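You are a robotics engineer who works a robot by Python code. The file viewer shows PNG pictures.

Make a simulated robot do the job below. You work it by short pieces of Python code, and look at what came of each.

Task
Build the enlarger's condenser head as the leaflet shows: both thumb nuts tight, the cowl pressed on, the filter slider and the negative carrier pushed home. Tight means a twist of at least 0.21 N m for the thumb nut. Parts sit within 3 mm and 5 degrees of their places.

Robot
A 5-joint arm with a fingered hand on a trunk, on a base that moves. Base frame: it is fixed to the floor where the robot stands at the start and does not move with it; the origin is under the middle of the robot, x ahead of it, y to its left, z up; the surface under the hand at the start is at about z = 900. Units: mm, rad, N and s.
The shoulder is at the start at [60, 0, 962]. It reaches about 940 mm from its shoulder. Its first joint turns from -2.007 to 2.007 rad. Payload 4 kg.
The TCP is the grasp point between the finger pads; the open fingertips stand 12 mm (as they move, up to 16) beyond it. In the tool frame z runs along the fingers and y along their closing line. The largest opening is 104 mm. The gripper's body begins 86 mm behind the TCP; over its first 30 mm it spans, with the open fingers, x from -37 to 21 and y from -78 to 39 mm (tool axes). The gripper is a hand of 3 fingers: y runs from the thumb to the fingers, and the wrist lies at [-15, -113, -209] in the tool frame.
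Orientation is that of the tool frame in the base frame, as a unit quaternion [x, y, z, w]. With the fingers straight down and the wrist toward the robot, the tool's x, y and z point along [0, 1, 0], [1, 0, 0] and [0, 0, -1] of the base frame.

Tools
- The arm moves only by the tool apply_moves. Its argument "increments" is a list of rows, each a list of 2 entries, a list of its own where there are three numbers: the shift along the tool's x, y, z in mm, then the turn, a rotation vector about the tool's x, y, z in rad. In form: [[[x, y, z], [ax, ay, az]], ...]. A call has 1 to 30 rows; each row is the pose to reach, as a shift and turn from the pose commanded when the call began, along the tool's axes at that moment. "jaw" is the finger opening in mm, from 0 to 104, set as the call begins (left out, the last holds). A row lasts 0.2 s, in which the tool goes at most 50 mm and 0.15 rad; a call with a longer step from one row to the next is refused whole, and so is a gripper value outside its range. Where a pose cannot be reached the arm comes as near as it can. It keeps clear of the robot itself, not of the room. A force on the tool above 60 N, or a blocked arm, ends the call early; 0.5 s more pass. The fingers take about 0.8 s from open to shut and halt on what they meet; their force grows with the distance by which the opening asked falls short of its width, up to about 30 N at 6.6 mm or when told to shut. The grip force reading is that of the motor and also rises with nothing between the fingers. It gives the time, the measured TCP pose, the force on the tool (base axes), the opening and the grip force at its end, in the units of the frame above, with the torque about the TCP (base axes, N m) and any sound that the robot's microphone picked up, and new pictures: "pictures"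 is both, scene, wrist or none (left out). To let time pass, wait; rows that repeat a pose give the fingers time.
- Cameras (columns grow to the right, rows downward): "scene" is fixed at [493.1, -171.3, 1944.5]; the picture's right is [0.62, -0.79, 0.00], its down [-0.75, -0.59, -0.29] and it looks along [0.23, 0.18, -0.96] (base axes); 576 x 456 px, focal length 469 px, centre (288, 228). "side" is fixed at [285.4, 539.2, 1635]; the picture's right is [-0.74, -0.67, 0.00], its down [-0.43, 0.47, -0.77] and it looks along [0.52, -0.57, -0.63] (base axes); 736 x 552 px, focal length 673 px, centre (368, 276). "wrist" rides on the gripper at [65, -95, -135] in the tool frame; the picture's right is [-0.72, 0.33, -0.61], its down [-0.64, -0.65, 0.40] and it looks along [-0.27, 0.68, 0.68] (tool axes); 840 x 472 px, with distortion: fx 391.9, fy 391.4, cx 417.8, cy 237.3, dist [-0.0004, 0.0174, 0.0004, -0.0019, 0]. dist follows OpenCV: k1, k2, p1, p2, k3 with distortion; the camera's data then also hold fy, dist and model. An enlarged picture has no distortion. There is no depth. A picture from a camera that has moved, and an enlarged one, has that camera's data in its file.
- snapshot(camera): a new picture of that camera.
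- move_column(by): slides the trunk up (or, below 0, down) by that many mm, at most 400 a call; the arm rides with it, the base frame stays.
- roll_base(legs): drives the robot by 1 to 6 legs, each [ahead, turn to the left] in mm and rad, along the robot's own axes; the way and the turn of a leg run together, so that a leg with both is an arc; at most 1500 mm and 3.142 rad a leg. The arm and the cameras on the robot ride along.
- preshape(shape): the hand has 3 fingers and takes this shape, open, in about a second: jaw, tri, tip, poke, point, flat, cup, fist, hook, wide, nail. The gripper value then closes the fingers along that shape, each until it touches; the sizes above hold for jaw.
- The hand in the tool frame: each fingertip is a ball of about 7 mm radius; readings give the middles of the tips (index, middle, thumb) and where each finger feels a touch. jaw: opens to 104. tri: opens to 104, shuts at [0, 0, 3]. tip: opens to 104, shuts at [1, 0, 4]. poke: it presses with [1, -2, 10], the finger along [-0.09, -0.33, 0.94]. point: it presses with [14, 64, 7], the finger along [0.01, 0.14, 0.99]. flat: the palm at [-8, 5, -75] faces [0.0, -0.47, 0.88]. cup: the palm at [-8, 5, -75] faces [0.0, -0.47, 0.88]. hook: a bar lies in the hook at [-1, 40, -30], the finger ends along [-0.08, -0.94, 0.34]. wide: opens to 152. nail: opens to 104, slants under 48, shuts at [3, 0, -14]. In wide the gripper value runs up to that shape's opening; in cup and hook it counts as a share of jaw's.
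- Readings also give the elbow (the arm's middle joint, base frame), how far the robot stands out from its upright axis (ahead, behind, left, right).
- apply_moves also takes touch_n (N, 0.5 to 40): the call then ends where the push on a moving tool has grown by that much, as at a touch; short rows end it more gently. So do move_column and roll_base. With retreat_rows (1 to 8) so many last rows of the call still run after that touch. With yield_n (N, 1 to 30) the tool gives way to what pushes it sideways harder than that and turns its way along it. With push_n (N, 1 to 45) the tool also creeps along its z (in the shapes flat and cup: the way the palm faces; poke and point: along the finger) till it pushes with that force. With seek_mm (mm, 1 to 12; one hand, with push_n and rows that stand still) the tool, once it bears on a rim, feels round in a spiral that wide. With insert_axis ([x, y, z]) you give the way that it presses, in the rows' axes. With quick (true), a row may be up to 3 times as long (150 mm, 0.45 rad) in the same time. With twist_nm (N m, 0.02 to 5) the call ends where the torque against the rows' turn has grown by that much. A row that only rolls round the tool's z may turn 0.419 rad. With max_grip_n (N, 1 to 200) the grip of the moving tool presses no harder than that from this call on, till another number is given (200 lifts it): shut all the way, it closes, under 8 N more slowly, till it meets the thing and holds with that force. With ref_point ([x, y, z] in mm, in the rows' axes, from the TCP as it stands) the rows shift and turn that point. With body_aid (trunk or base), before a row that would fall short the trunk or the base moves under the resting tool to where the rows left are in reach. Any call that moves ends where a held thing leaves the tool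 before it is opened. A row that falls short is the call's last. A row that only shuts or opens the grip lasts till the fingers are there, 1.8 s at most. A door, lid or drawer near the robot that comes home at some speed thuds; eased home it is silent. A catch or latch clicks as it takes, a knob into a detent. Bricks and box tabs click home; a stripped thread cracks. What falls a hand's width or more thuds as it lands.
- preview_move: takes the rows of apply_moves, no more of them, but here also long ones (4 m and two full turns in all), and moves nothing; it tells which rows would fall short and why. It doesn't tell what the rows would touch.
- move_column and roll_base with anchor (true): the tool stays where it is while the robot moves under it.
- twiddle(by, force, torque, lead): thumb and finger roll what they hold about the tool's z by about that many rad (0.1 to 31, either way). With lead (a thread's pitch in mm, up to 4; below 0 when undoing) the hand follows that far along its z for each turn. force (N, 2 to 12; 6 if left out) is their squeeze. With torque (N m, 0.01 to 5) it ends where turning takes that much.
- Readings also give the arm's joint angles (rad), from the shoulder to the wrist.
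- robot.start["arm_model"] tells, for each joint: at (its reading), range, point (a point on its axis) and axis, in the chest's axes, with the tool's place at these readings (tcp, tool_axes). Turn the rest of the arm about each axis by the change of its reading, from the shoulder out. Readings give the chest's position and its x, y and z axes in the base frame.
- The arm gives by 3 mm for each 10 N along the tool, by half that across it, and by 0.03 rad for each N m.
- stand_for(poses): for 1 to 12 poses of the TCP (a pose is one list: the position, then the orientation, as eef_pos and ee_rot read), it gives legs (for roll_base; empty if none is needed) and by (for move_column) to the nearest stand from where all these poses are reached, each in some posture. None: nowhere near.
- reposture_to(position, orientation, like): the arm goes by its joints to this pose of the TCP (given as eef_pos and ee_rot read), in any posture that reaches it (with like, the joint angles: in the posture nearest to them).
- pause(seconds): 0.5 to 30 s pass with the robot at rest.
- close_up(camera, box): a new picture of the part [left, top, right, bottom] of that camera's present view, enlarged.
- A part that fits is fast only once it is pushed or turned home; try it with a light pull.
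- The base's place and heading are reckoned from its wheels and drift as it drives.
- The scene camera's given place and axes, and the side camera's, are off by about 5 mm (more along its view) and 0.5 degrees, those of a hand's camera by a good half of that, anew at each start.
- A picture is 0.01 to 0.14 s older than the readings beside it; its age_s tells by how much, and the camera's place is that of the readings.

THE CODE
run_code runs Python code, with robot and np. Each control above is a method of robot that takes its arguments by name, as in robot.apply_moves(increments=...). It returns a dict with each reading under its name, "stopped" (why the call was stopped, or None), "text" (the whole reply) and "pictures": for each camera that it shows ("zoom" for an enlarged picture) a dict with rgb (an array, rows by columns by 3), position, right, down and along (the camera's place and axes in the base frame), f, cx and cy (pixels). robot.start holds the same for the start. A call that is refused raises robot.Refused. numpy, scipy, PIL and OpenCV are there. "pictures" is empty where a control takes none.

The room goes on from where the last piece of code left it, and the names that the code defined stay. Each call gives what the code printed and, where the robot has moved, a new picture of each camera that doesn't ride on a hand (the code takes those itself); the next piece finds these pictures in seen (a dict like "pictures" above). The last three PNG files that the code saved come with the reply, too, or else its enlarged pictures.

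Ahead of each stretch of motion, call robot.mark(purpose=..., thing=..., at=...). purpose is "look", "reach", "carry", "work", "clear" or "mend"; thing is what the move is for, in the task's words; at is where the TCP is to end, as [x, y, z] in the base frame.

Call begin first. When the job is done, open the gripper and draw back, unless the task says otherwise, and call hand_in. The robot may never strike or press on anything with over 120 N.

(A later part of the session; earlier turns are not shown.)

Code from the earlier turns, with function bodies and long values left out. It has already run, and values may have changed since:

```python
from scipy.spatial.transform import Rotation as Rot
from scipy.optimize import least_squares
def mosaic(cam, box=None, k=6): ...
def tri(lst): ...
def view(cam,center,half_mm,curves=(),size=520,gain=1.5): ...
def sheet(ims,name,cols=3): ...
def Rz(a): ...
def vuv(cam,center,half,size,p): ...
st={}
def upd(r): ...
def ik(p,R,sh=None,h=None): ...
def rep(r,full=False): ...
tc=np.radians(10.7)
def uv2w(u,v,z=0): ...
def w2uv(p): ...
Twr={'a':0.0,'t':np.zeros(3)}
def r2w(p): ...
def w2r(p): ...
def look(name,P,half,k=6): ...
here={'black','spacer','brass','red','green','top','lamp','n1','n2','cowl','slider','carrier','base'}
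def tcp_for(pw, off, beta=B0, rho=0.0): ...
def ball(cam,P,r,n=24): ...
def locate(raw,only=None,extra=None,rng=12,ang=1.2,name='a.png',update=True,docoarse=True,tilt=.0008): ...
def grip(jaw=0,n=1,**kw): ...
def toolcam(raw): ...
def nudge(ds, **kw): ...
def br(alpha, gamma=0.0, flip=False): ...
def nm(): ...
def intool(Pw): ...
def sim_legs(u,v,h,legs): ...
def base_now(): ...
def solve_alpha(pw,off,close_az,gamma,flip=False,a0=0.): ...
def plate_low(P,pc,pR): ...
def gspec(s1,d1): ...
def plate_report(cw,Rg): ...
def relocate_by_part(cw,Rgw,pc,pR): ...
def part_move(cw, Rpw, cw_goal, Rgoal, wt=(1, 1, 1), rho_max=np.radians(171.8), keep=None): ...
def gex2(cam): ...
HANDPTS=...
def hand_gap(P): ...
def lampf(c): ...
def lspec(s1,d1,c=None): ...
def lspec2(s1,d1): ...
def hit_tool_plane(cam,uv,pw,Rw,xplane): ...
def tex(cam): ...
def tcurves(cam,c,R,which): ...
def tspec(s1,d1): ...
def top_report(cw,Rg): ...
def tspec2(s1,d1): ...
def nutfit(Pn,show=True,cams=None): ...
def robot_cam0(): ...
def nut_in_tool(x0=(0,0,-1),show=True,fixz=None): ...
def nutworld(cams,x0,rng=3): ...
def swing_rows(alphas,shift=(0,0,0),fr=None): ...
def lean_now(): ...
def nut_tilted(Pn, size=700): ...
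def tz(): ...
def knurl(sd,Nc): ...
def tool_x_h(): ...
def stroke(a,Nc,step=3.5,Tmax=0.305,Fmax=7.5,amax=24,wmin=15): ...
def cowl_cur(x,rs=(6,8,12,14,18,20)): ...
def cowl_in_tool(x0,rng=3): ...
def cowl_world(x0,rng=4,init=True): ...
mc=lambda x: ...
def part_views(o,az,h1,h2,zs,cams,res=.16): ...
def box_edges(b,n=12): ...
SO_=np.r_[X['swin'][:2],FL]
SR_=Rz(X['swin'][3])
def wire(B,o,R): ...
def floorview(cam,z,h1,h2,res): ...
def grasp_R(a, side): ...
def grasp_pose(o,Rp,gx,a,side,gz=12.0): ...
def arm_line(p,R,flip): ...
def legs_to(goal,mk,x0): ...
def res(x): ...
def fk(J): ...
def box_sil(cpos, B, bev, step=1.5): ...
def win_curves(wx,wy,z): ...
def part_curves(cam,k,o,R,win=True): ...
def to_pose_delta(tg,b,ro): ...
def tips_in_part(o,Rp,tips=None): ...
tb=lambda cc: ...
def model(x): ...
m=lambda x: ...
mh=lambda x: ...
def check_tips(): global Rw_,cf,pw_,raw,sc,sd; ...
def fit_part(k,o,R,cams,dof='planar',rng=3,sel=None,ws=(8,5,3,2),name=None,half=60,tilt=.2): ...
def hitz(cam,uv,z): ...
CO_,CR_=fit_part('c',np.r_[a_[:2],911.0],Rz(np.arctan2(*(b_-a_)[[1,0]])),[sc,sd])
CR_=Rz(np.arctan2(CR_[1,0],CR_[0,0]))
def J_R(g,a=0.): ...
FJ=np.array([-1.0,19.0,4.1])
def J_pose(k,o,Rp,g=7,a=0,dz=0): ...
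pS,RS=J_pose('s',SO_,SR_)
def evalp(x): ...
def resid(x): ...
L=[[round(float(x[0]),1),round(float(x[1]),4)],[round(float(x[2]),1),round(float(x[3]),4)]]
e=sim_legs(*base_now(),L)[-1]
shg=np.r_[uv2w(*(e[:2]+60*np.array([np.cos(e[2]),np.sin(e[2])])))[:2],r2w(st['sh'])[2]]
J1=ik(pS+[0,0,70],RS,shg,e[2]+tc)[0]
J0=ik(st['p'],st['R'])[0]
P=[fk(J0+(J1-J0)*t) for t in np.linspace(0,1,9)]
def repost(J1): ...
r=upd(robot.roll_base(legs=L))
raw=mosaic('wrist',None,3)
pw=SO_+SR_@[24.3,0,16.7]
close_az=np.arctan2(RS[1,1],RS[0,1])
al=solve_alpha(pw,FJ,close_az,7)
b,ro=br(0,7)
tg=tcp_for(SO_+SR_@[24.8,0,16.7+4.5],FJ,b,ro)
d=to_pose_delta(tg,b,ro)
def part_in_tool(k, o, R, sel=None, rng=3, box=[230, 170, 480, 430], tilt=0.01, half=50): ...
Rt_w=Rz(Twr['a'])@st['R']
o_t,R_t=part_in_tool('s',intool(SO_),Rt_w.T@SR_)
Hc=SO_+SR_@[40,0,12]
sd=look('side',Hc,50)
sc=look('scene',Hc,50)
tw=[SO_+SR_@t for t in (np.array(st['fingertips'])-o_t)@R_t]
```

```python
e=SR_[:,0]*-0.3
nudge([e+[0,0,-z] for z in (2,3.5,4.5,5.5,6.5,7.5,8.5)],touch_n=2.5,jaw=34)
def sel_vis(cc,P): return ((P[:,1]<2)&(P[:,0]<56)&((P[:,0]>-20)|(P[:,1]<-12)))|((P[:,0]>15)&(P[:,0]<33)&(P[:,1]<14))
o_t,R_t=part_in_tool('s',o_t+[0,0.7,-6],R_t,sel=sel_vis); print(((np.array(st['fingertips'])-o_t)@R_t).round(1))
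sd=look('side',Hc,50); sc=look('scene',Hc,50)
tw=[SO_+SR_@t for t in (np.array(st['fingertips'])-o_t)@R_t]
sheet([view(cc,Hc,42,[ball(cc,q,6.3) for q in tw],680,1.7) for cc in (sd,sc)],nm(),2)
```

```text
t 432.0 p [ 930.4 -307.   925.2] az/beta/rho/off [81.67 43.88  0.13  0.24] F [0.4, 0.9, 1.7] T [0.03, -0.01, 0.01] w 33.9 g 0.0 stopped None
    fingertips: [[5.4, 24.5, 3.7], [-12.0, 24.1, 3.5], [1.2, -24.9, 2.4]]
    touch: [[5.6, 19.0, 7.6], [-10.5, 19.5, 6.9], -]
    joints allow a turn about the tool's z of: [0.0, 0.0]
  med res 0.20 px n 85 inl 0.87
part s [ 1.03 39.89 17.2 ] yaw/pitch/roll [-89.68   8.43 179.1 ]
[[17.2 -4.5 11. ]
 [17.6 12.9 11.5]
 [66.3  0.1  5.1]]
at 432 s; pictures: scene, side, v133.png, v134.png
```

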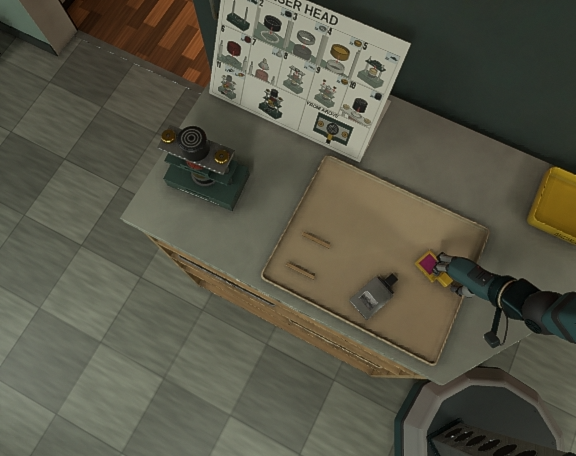

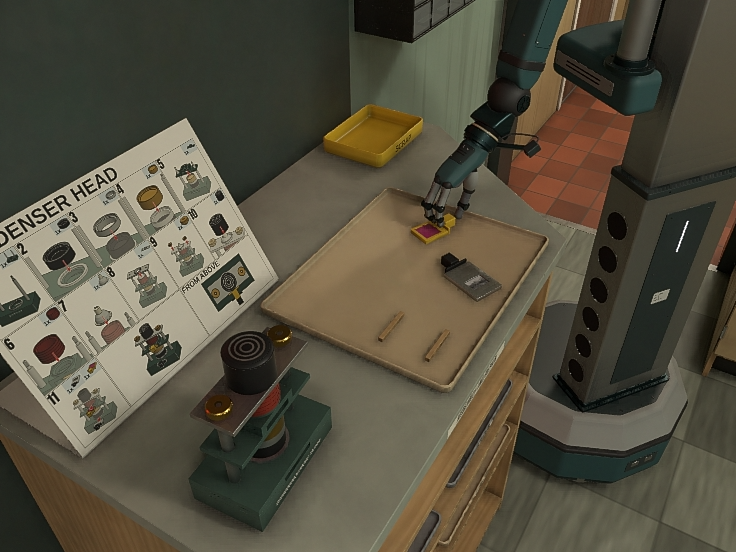

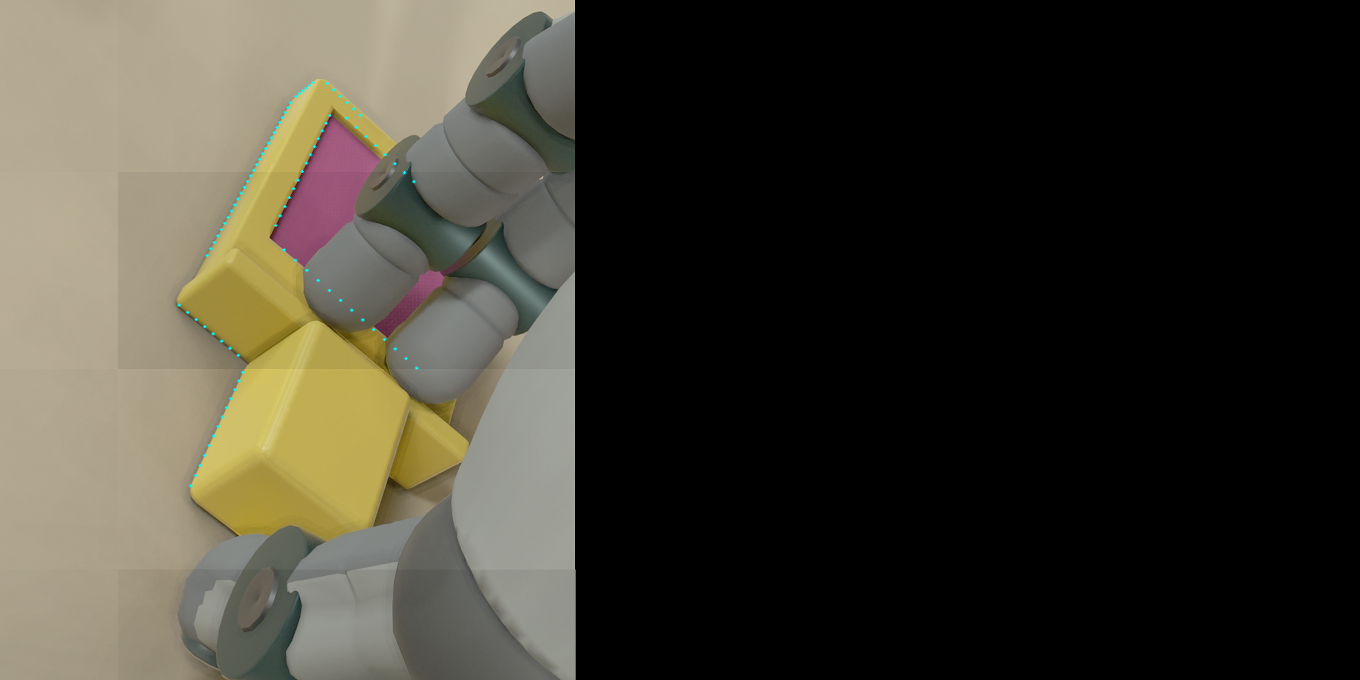

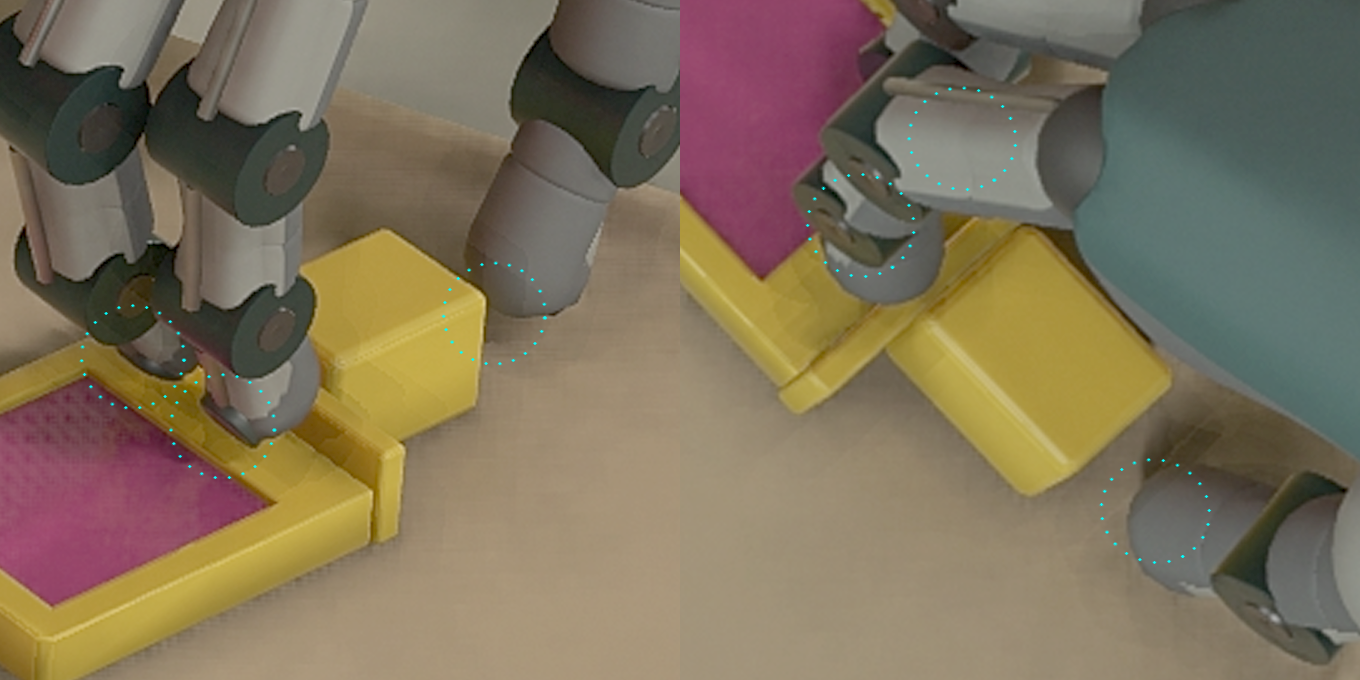

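```python
sd=look('side',SO_+SR_@[20,0,8],70); sc=look('scene',SO_+SR_@[20,0,8],70)
o_,R_=fit_part('s',SO_+SR_@[-3.3,0,0],SR_,[sc,sd],dof='free',half=50,rng=2)
for nme,ps,pc_ in [('thumb',(523,262),(503,528)),('index',(266,386),(205,250))]:
    q=tri([(sd,vuv(sd,Hc,42,680,ps)),(sc,vuv(sc,Hc,42,680,pc_))]); print(nme,(R_.T@(q-o_)).round(1))
print(R_.T@(r2w(st['p'])-o_), tips_in_part(o_,R_).round(1))
sheet([view(sd,o_+R_@[26,0,14],20,[],680,1.9),view(sc,o_+R_@[26,0,14],20,[],680,1.9)],nm(),2)
```

```text
med res 0.63 px n 380 inl 0.67
part s [ 876.21 -279.64  912.11] yaw/pitch/roll [-101.71   -0.13    2.27]
thumb [72.8 -1.  11.5]
index [24.9 -6.  16.2]
[48.   -0.25 15.02] [[23.2 -5.5 14.6]
 [23.7 11.9 13.9]
 [72.4 -1.9  9.7]]
at 432 s; pictures: v135.png, v136.png
```

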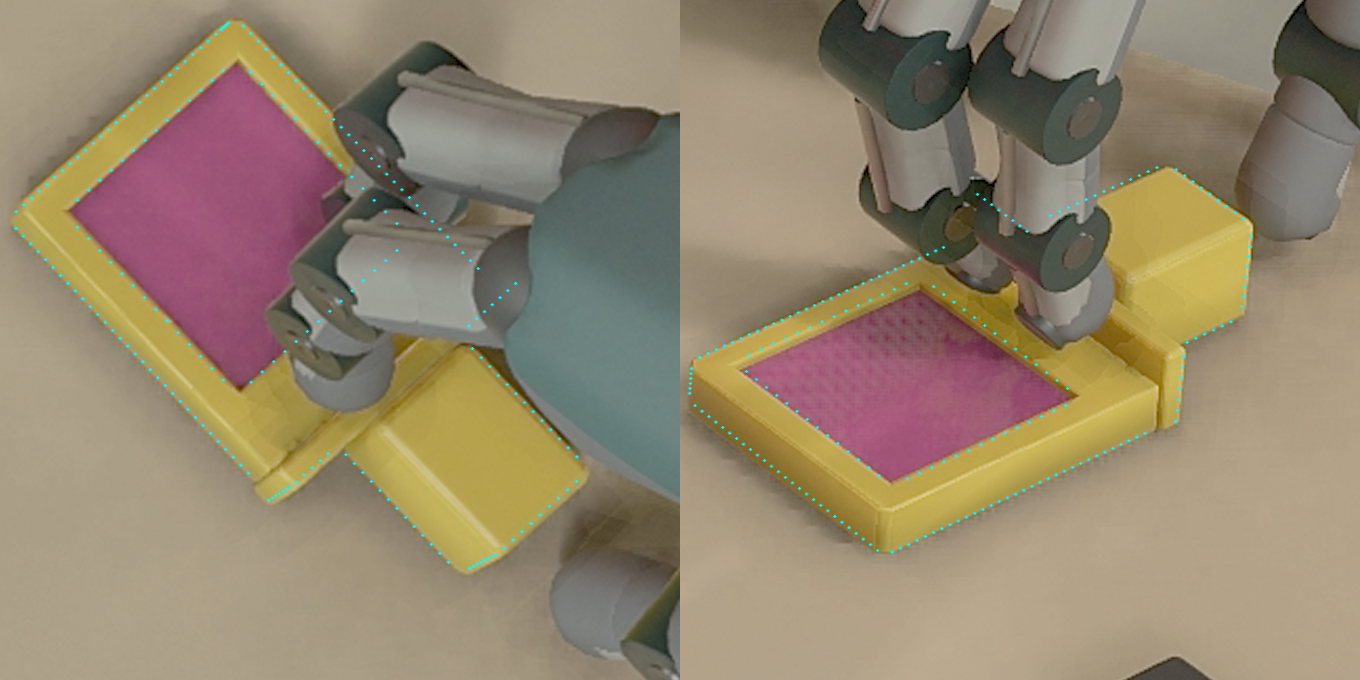

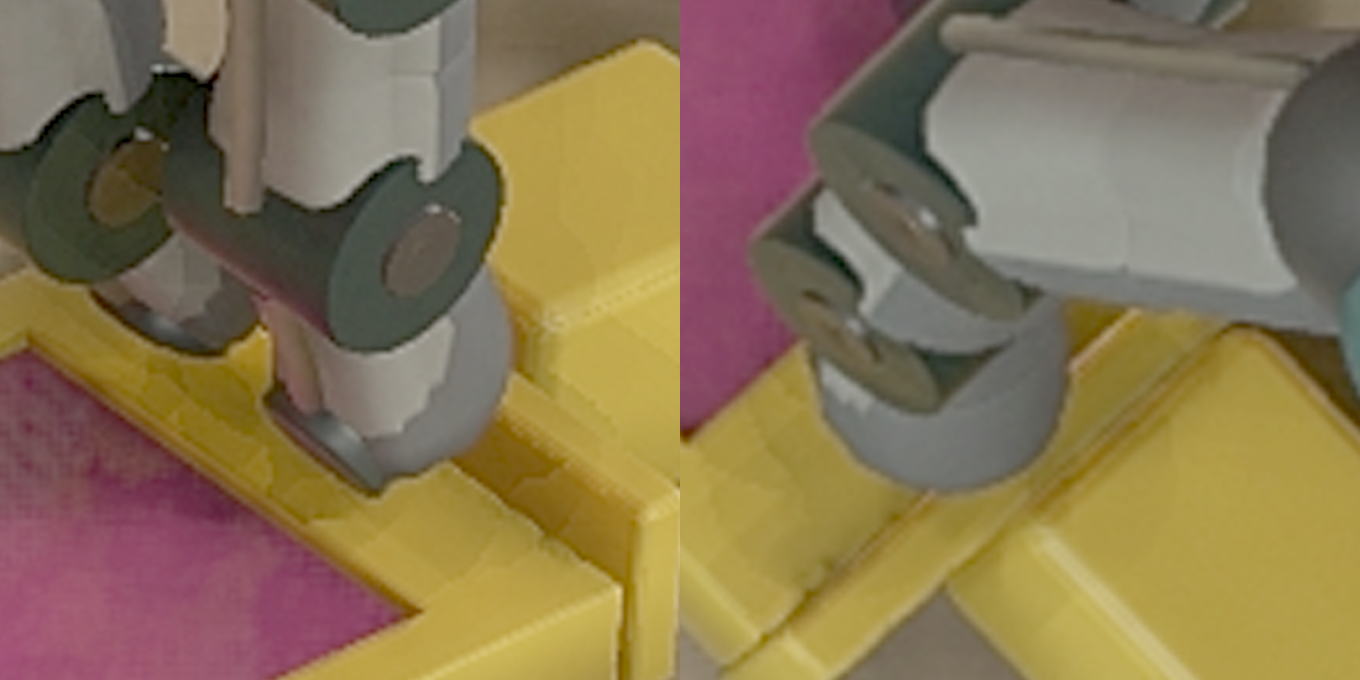

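```python
SO_=np.r_[o_[:2],911.3]; SR_=Rz(np.arctan2(R_[1,0],R_[0,0]))
e=SR_[:,0]
nudge([-1.5*e+[0,0,-.4],-3*e+[0,0,-1],-3*e+[0,0,-1.8],-3*e+[0,0,-2.6]],touch_n=2.5)
```

```text
t 433.0 p [ 929.6 -303.9  922.7] az/beta/rho/off [81.84 43.99  0.25  0.14] F [1.0, 0.1, 1.6] T [0.03, -0.01, 0.01] w 34.1 g 0.1 stopped None
    fingertips: [[5.4, 24.5, 3.7], [-10.1, 24.9, 3.6], [1.2, -24.9, 2.4]]
    touch: [[10.5, 24.4, 12.5], [-11.6, 21.8, 11.7], -]
    joints allow a turn about the tool's z of: [0.0, 0.0]
at 433 s; pictures: scene, side
```

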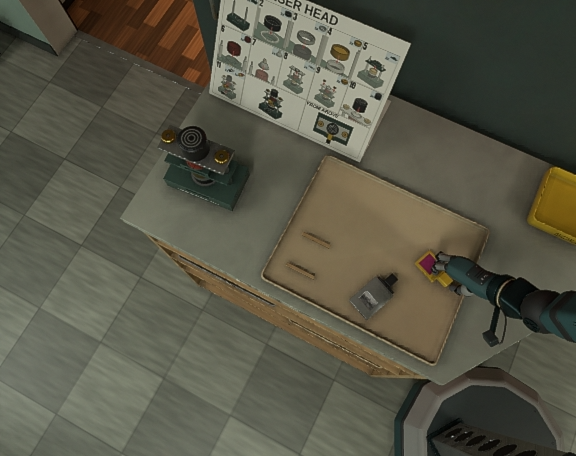

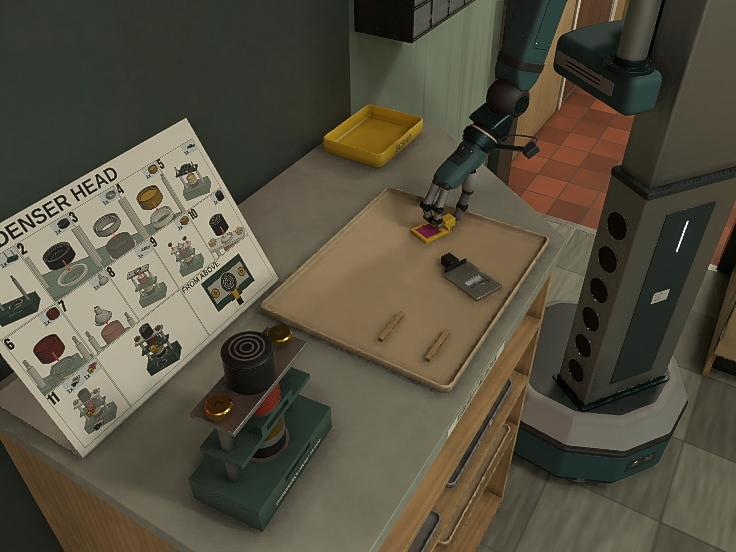

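```python
grip(0,3,max_grip_n=12)
sd=look('side',SO_+SR_@[20,0,8],70); sc=look('scene',SO_+SR_@[20,0,8],70)
o_,R_=fit_part('s',SO_,SR_,[sc,sd],dof='free',half=50,rng=4)
ct=toolcam(mosaic('wrist',[230,170,480,430],6))
sheet([view(sd,o_+R_@[36,0,14],32,[],680,1.9),view(ct,[0,8,8],42,[],680,1.5)],nm(),2)
```

```text
t 434.5 p [ 929.6 -303.6  924.8] az/beta/rho/off [81.93 44.12  0.09 -0.02] F [0.4, -1.1, 6.4] T [0.12, 0.03, -0.03] w 26.1 g 12.1 stopped None
    mean force: [0.51, 0.47, 4.18]
    fingertips: [[5.6, 20.7, 4.2], [-11.2, 21.0, 3.4], [-0.3, -19.8, 3.1]]
    touch: [[7.8, 18.0, 8.6], [-10.8, 15.6, 6.0], [0.0, -14.4, 2.8]]
    joints allow a turn about the tool's z of: [0.0, 0.0]
  med res 0.68 px n 365 inl 0.69
part s [ 876.35 -279.51  911.84] yaw/pitch/roll [-101.48    0.57    2.28]
at 435 s; pictures: scene, side, v137.png, v138.png
```

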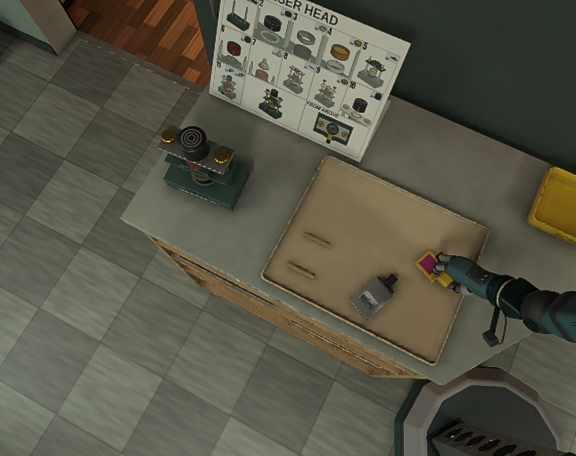

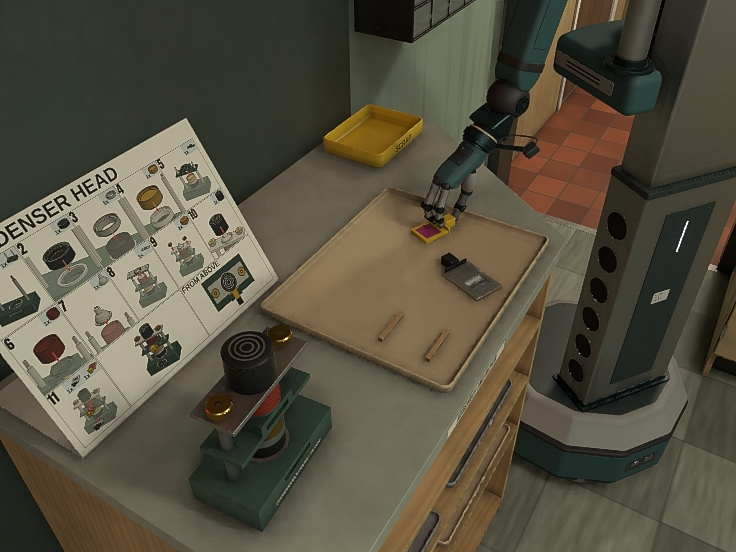

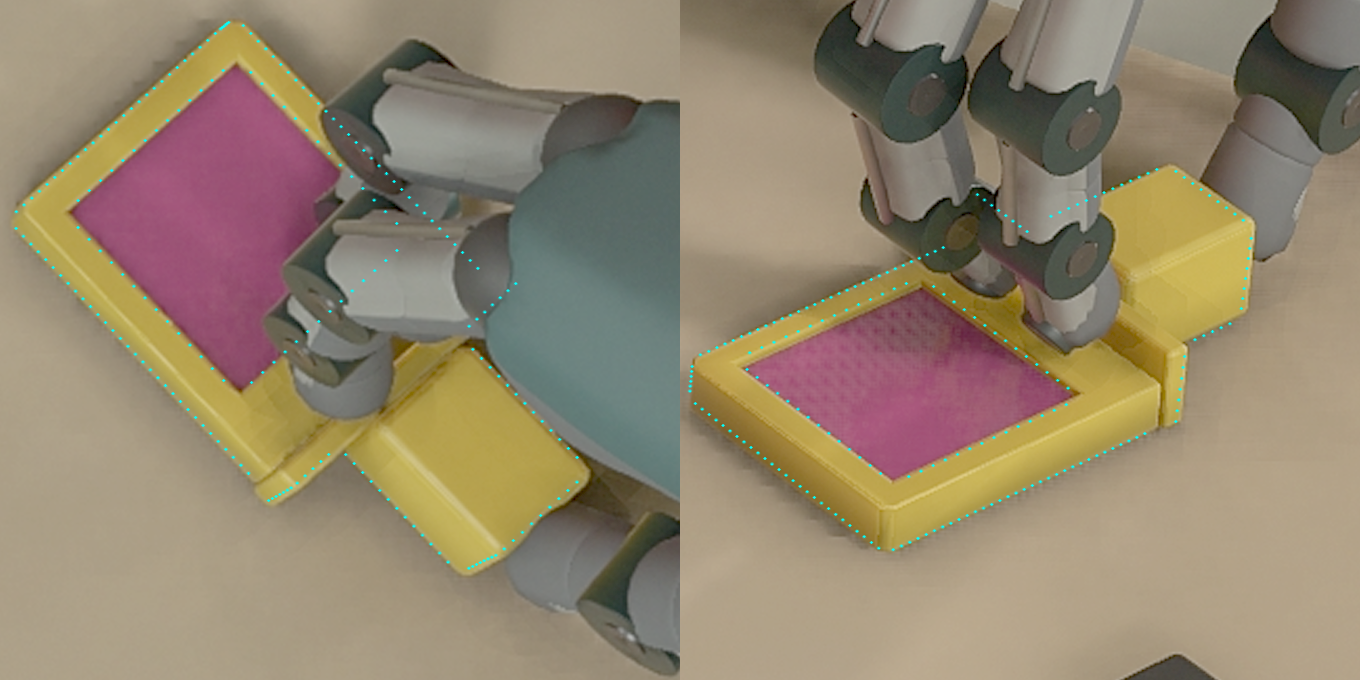

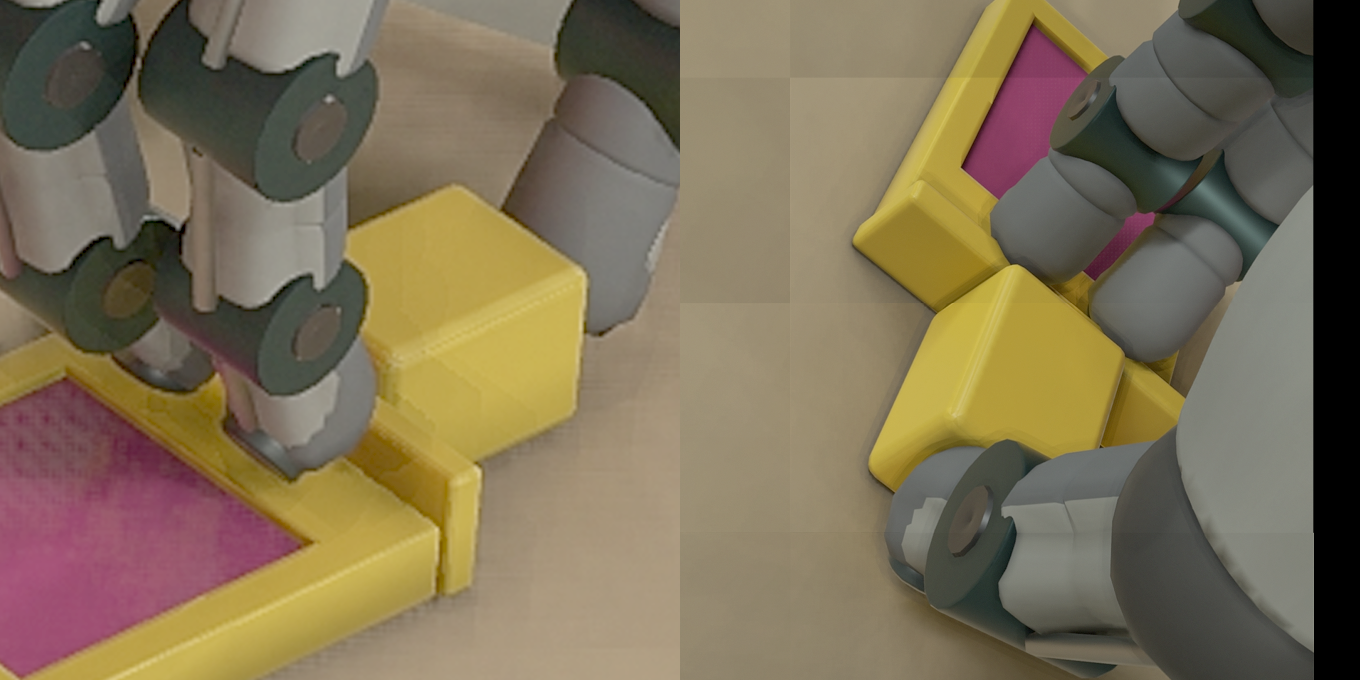

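```python
here.discard('slider')
GWc=np.array([728.55,244.55,1011.59]); GYAW=np.radians(15.87)
SG_R=Rz(GYAW+np.pi); SG_o=np.r_[GWc[:2],1012.3]
pJ,RJ=J_pose('s',SG_o+SG_R@[30,0,0],SG_R)
robot.mark(purpose='carry',thing='filter slider',at=w2r(pJ).round(1).tolist())
nudge([[0,0,z] for z in (4,12,26,46,68,86,97,100)])
Pp=o_+[0,0,97]
sd=look('side',Pp+R_@[20,0,8],70); sc=look('scene',Pp+R_@[20,0,8],70)
def sel_fixed(cc,P):
    if cc.name=='scene': return (P[:,0]<12)|((P[:,1]<-8)&(P[:,0]<57))
    return ~((P[:,1]>5)&(P[:,0]>8)&(P[:,0]<45))
oh,Rh_=fit_part('s',Pp,R_,[sc,sd],dof='free',half=55,rng=5)
```

```text
t 435.9 p [ 930.2 -303.2  978.6] az/beta/rho/off [81.89 44.02 -0.27 -0.02] F [-0.7, 0.7, 0.0] T [0.0, -0.01, -0.03] w 24.9 g 12.1 stopped None
    fingertips: [[5.2, 18.0, 4.2], [-11.4, 19.2, 2.9], [0.0, -18.0, 2.3]]
    touch: [[6.0, 15.5, 5.5], [-14.4, 17.8, 10.4], [-0.3, -12.2, 4.1]]
    out of reach, approached as far as the arm can: row 5 (row 5: the arm would meet the robot's body; short by 13.0 mm and 0.0 rad)
    joints allow a turn about the tool's z of: [0.0, 0.0]
  med res 0.49 px n 205 inl 0.71
part s [ 876.75 -279.45 1009.02] yaw/pitch/roll [-103.14   -2.58    1.2 ]
at 436 s; pictures: scene, side, v139.png
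```

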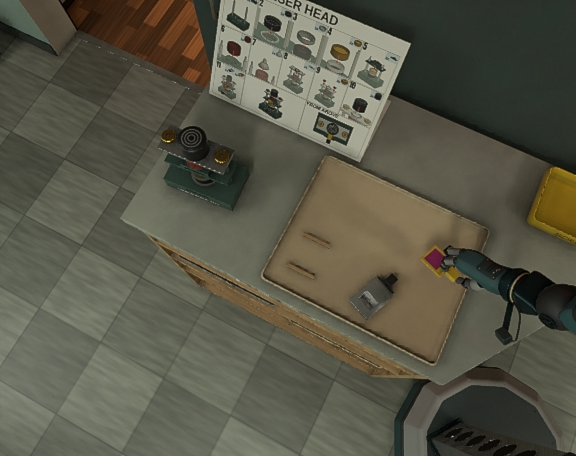

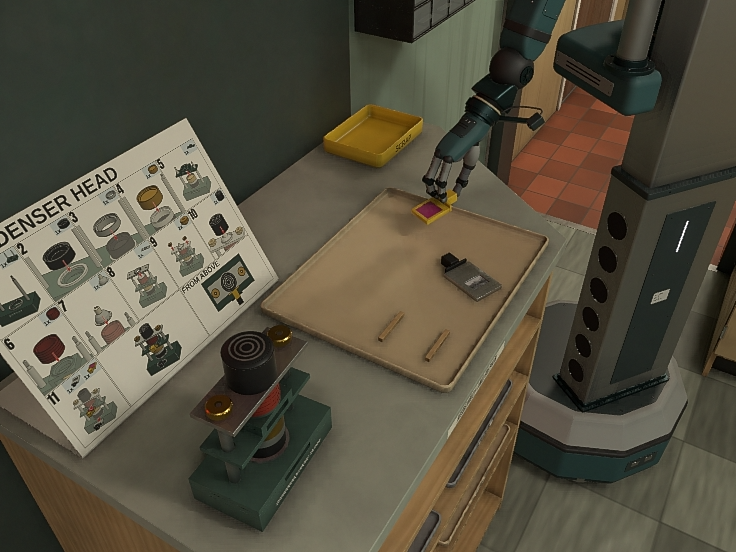

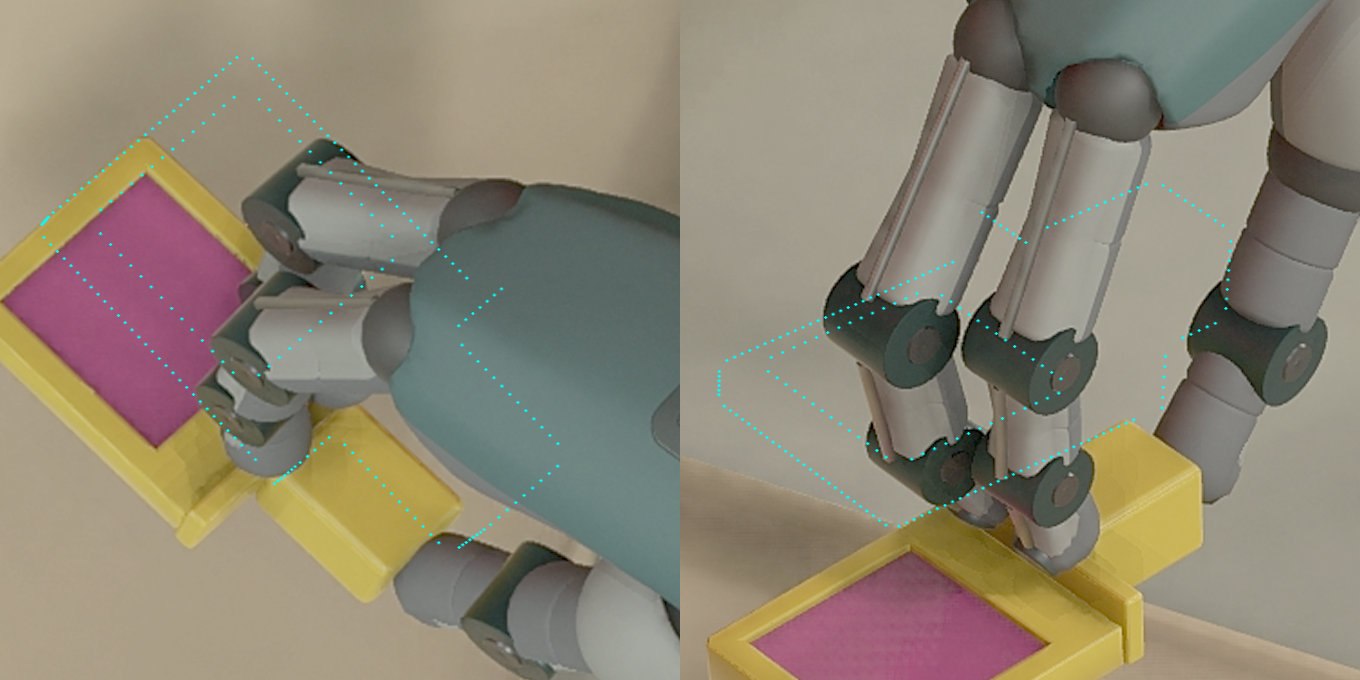

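```python
Pp=o_+[0,0,53]
sd=look('side',Pp+R_@[20,0,8],70); sc=look('scene',Pp+R_@[20,0,8],70)
oh,Rh_=fit_part('s',Pp,R_,[sc,sd],dof='free',half=55,rng=4)
Rt_w=Rz(Twr['a'])@st['R']; pc_t=intool(oh); pR_t=Rt_w.T@Rh_
print(pc_t,np.degrees(Rot.from_matrix(pR_t@J_R(7)).as_rotvec()),st['joint angles'])
o_t,R_t=part_in_tool('s',pc_t,pR_t,sel=sel_vis,tilt=.005,rng=2); print(np.degrees(Rot.from_matrix(R_t@J_R(7)).as_rotvec()))
```

```text
med res 0.67 px n 322 inl 0.61
part s [ 875.74 -278.82  961.04] yaw/pitch/roll [-98.87   0.72   3.67]
[-0.76 42.2  24.93] [-0.79 -3.06 -3.36] [-1.806, 0.716, 0.0, 2.012, 0.0, -0.353, -0.003]
  med res 0.37 px n 63 inl 0.70
part s [ 1.94 31.24 16.64] yaw/pitch/roll [ -92.42    6.99 -177.49]
[-0.06 -2.49 -2.73]
at 436 s; pictures: v140.png, v141.png
```

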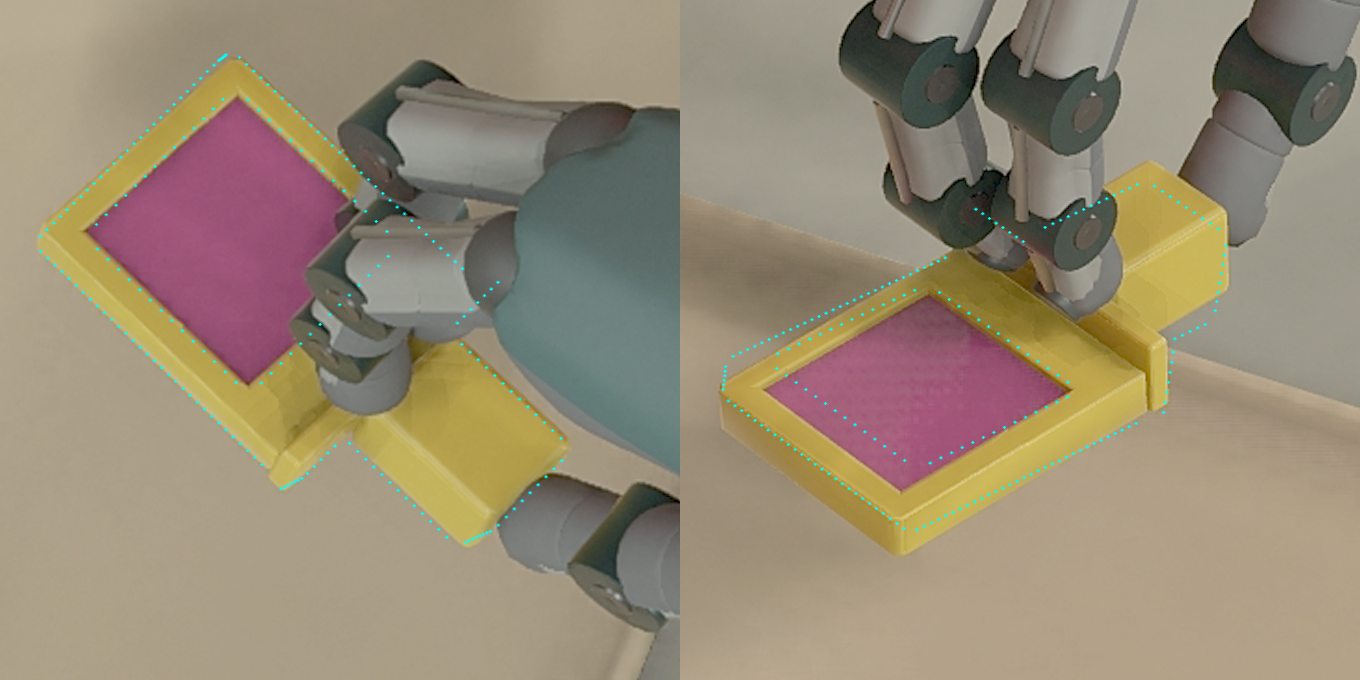

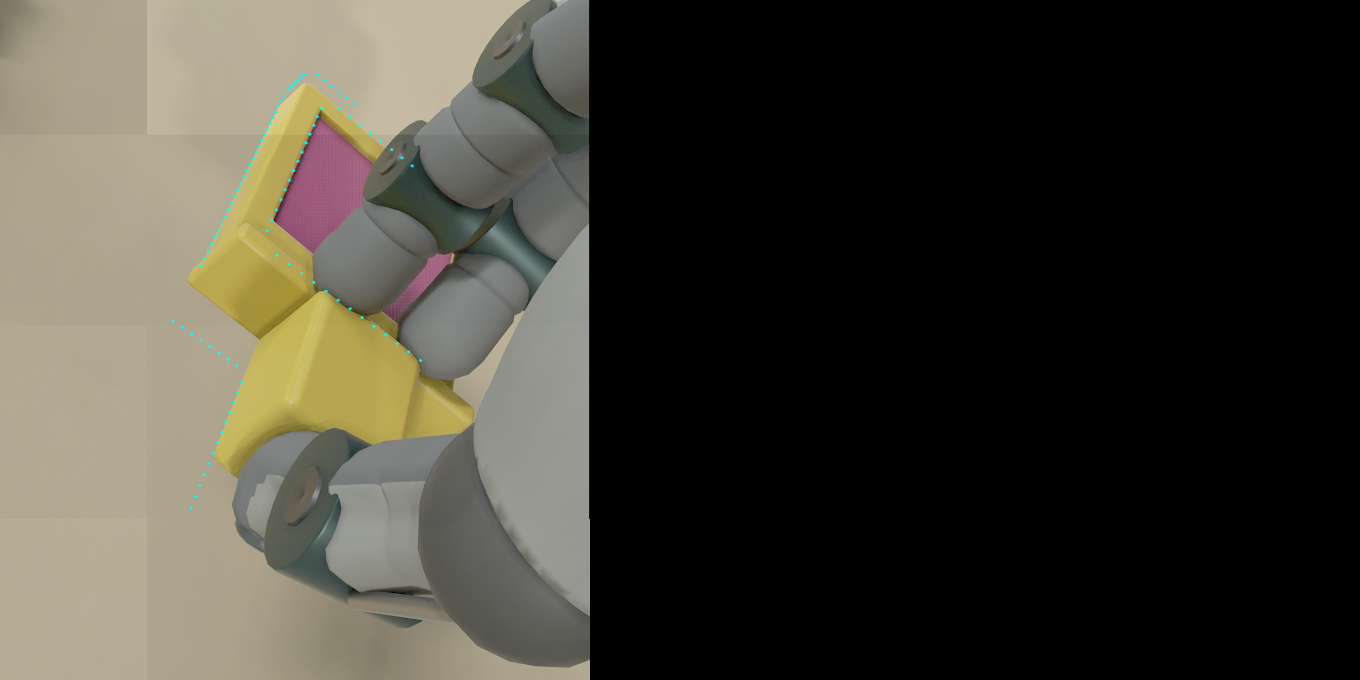

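```python
Cv=oh+Rh_@[22,0,6]
obs=[(sd,vuv(sd,Cv,55,680,p),q) for p,q in [((82,389),(-17.9,17.9,8.3)),((222,491),(-17.9,-17.9,8.3)),((391,389),(17.9,-17.9,8.3)),((251,294),(17.9,17.9,8.3))]]
obs+=[(sc,vuv(sc,Cv,55,680,p),q) for p,q in [((85,231),(-17.9,-17.9,8.3)),((238,96),(-17.9,17.9,8.3)),((248,385),(17.9,-17.9,8.3))]]
def pnp_part(obs,o,R):
    f=lambda x:np.concatenate([cc.proj(o+x[:3]+Rot.from_rotvec(x[3:]).as_matrix()@R@np.array(q))-uv for cc,uv,q in obs])
    s=least_squares(f,np.zeros(6),x_scale=[1,1,1,.02,.02,.02]); print('pnp rms',np.sqrt(np.mean(s.fun**2)).round(2)); return o+s.x[:3],Rot.from_rotvec(s.x[3:]).as_matrix()@R
o1,R1=pnp_part(obs,oh,Rh_)
oh,Rh_=fit_part('s',o1,R1,[sc,sd],dof='free',half=55,rng=0,ws=(5,4,3,2))
pc_t=intool(oh); pR_t=Rt_w.T@Rh_
print(pc_t,np.degrees(Rot.from_matrix(pR_t@J_R(7)).as_rotvec())); print(((np.array(st['fingertips'])-pc_t)@pR_t).round(1)); print(((np.array(st['touch'])-pc_t)@pR_t).round(1))
sheet([view(sd,oh+Rh_@[36,0,14],26,[],680,1.9),view(sc,oh+Rh_@[36,0,14],26,[],680,1.9)],nm(),2)
```

```text
pnp rms 0.8
  med res 0.50 px n 348 inl 0.79
part s [ 876.41 -280.63  957.09] yaw/pitch/roll [-102.47   -9.55   -0.11]
[-1.77 40.1  28.65] [9.57 0.29 0.65]
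[[28.2 -6.8 17.1]
 [27.3  9.8 18.8]
 [63.2 -1.2  8.7]]
[[30.3 -7.6 15.1]
 [26.5 12.8 11.2]
 [57.1 -1.   8.6]]
at 436 s; pictures: v142.png, v143.png
```

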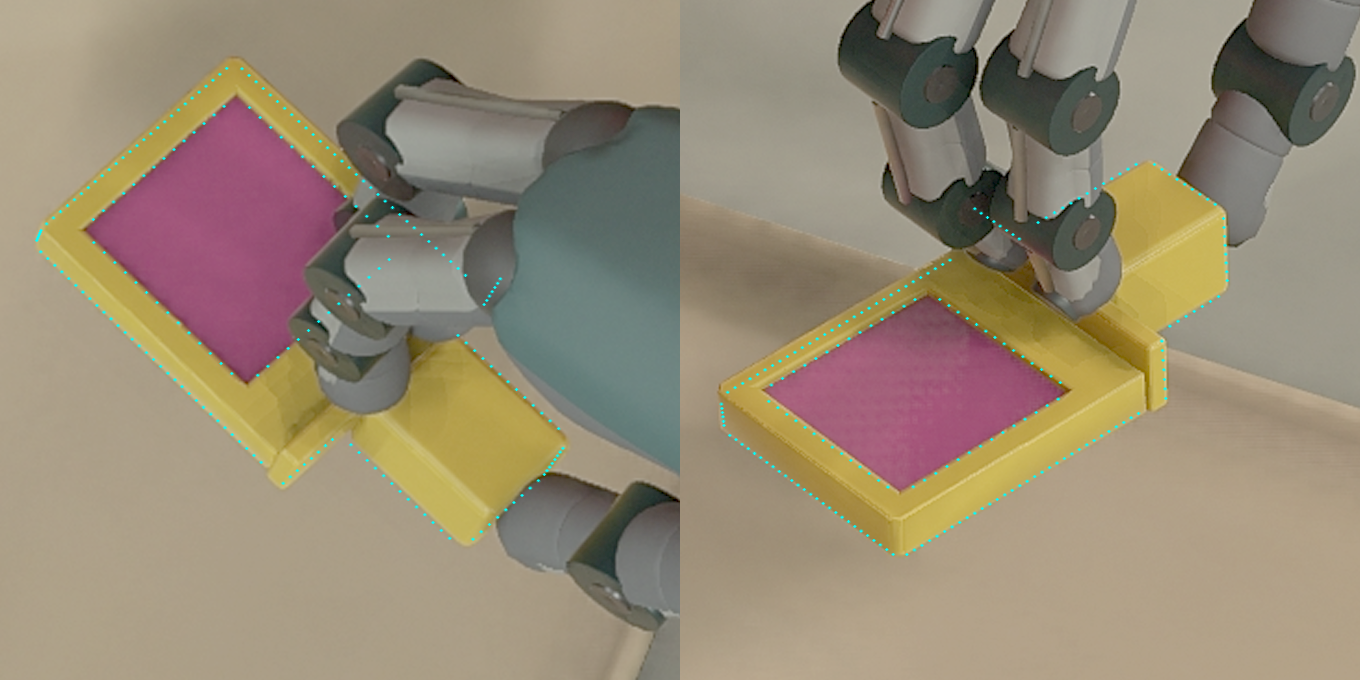

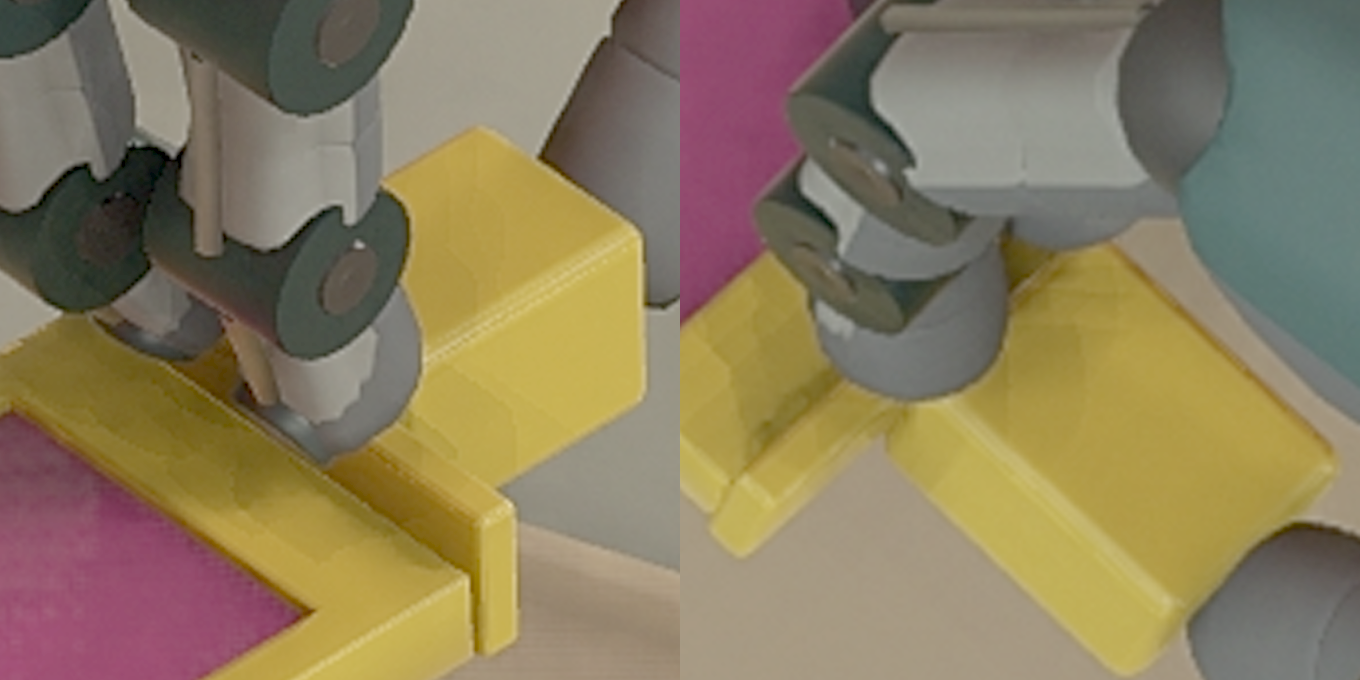

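```python
r=upd(robot.pause(seconds=2)); rep(r)
sd=look('side',oh+Rh_@[20,0,8],70); sc=look('scene',oh+Rh_@[20,0,8],70)
oh2,Rh2=fit_part('s',oh,Rh_,[sc,sd],dof='free',half=55,rng=0,ws=(5,4,3,2))
ct=toolcam(mosaic('wrist',[280,200,480,400],6)); sheet([view(ct,[0,14,5],24,[],800,1.5)],nm(),1)
```

```text
t 437.9 p [ 930.1 -303.5  978.4] az/beta/rho/off [81.89 44.02 -0.27 -0.02] F [-0.5, -0.5, -0.6] T [-0.01, -0.01, -0.01] w 24.9 g 11.5 stopped None
    mean force: [-0.11, -0.08, -0.17]
    fingertips: [[5.2, 18.0, 4.2], [-11.4, 19.2, 2.9], [0.0, -18.0, 2.3]]
    touch: [[5.6, 14.6, 5.2], [-13.9, 16.0, 10.4], [-0.2, -12.0, 3.8]]
  med res 0.69 px n 391 inl 0.69
part s [ 876.69 -280.23  957.95] yaw/pitch/roll [-101.9    -8.54    3.42]
at 438 s; pictures: scene, side, v144.png, v145.png
```

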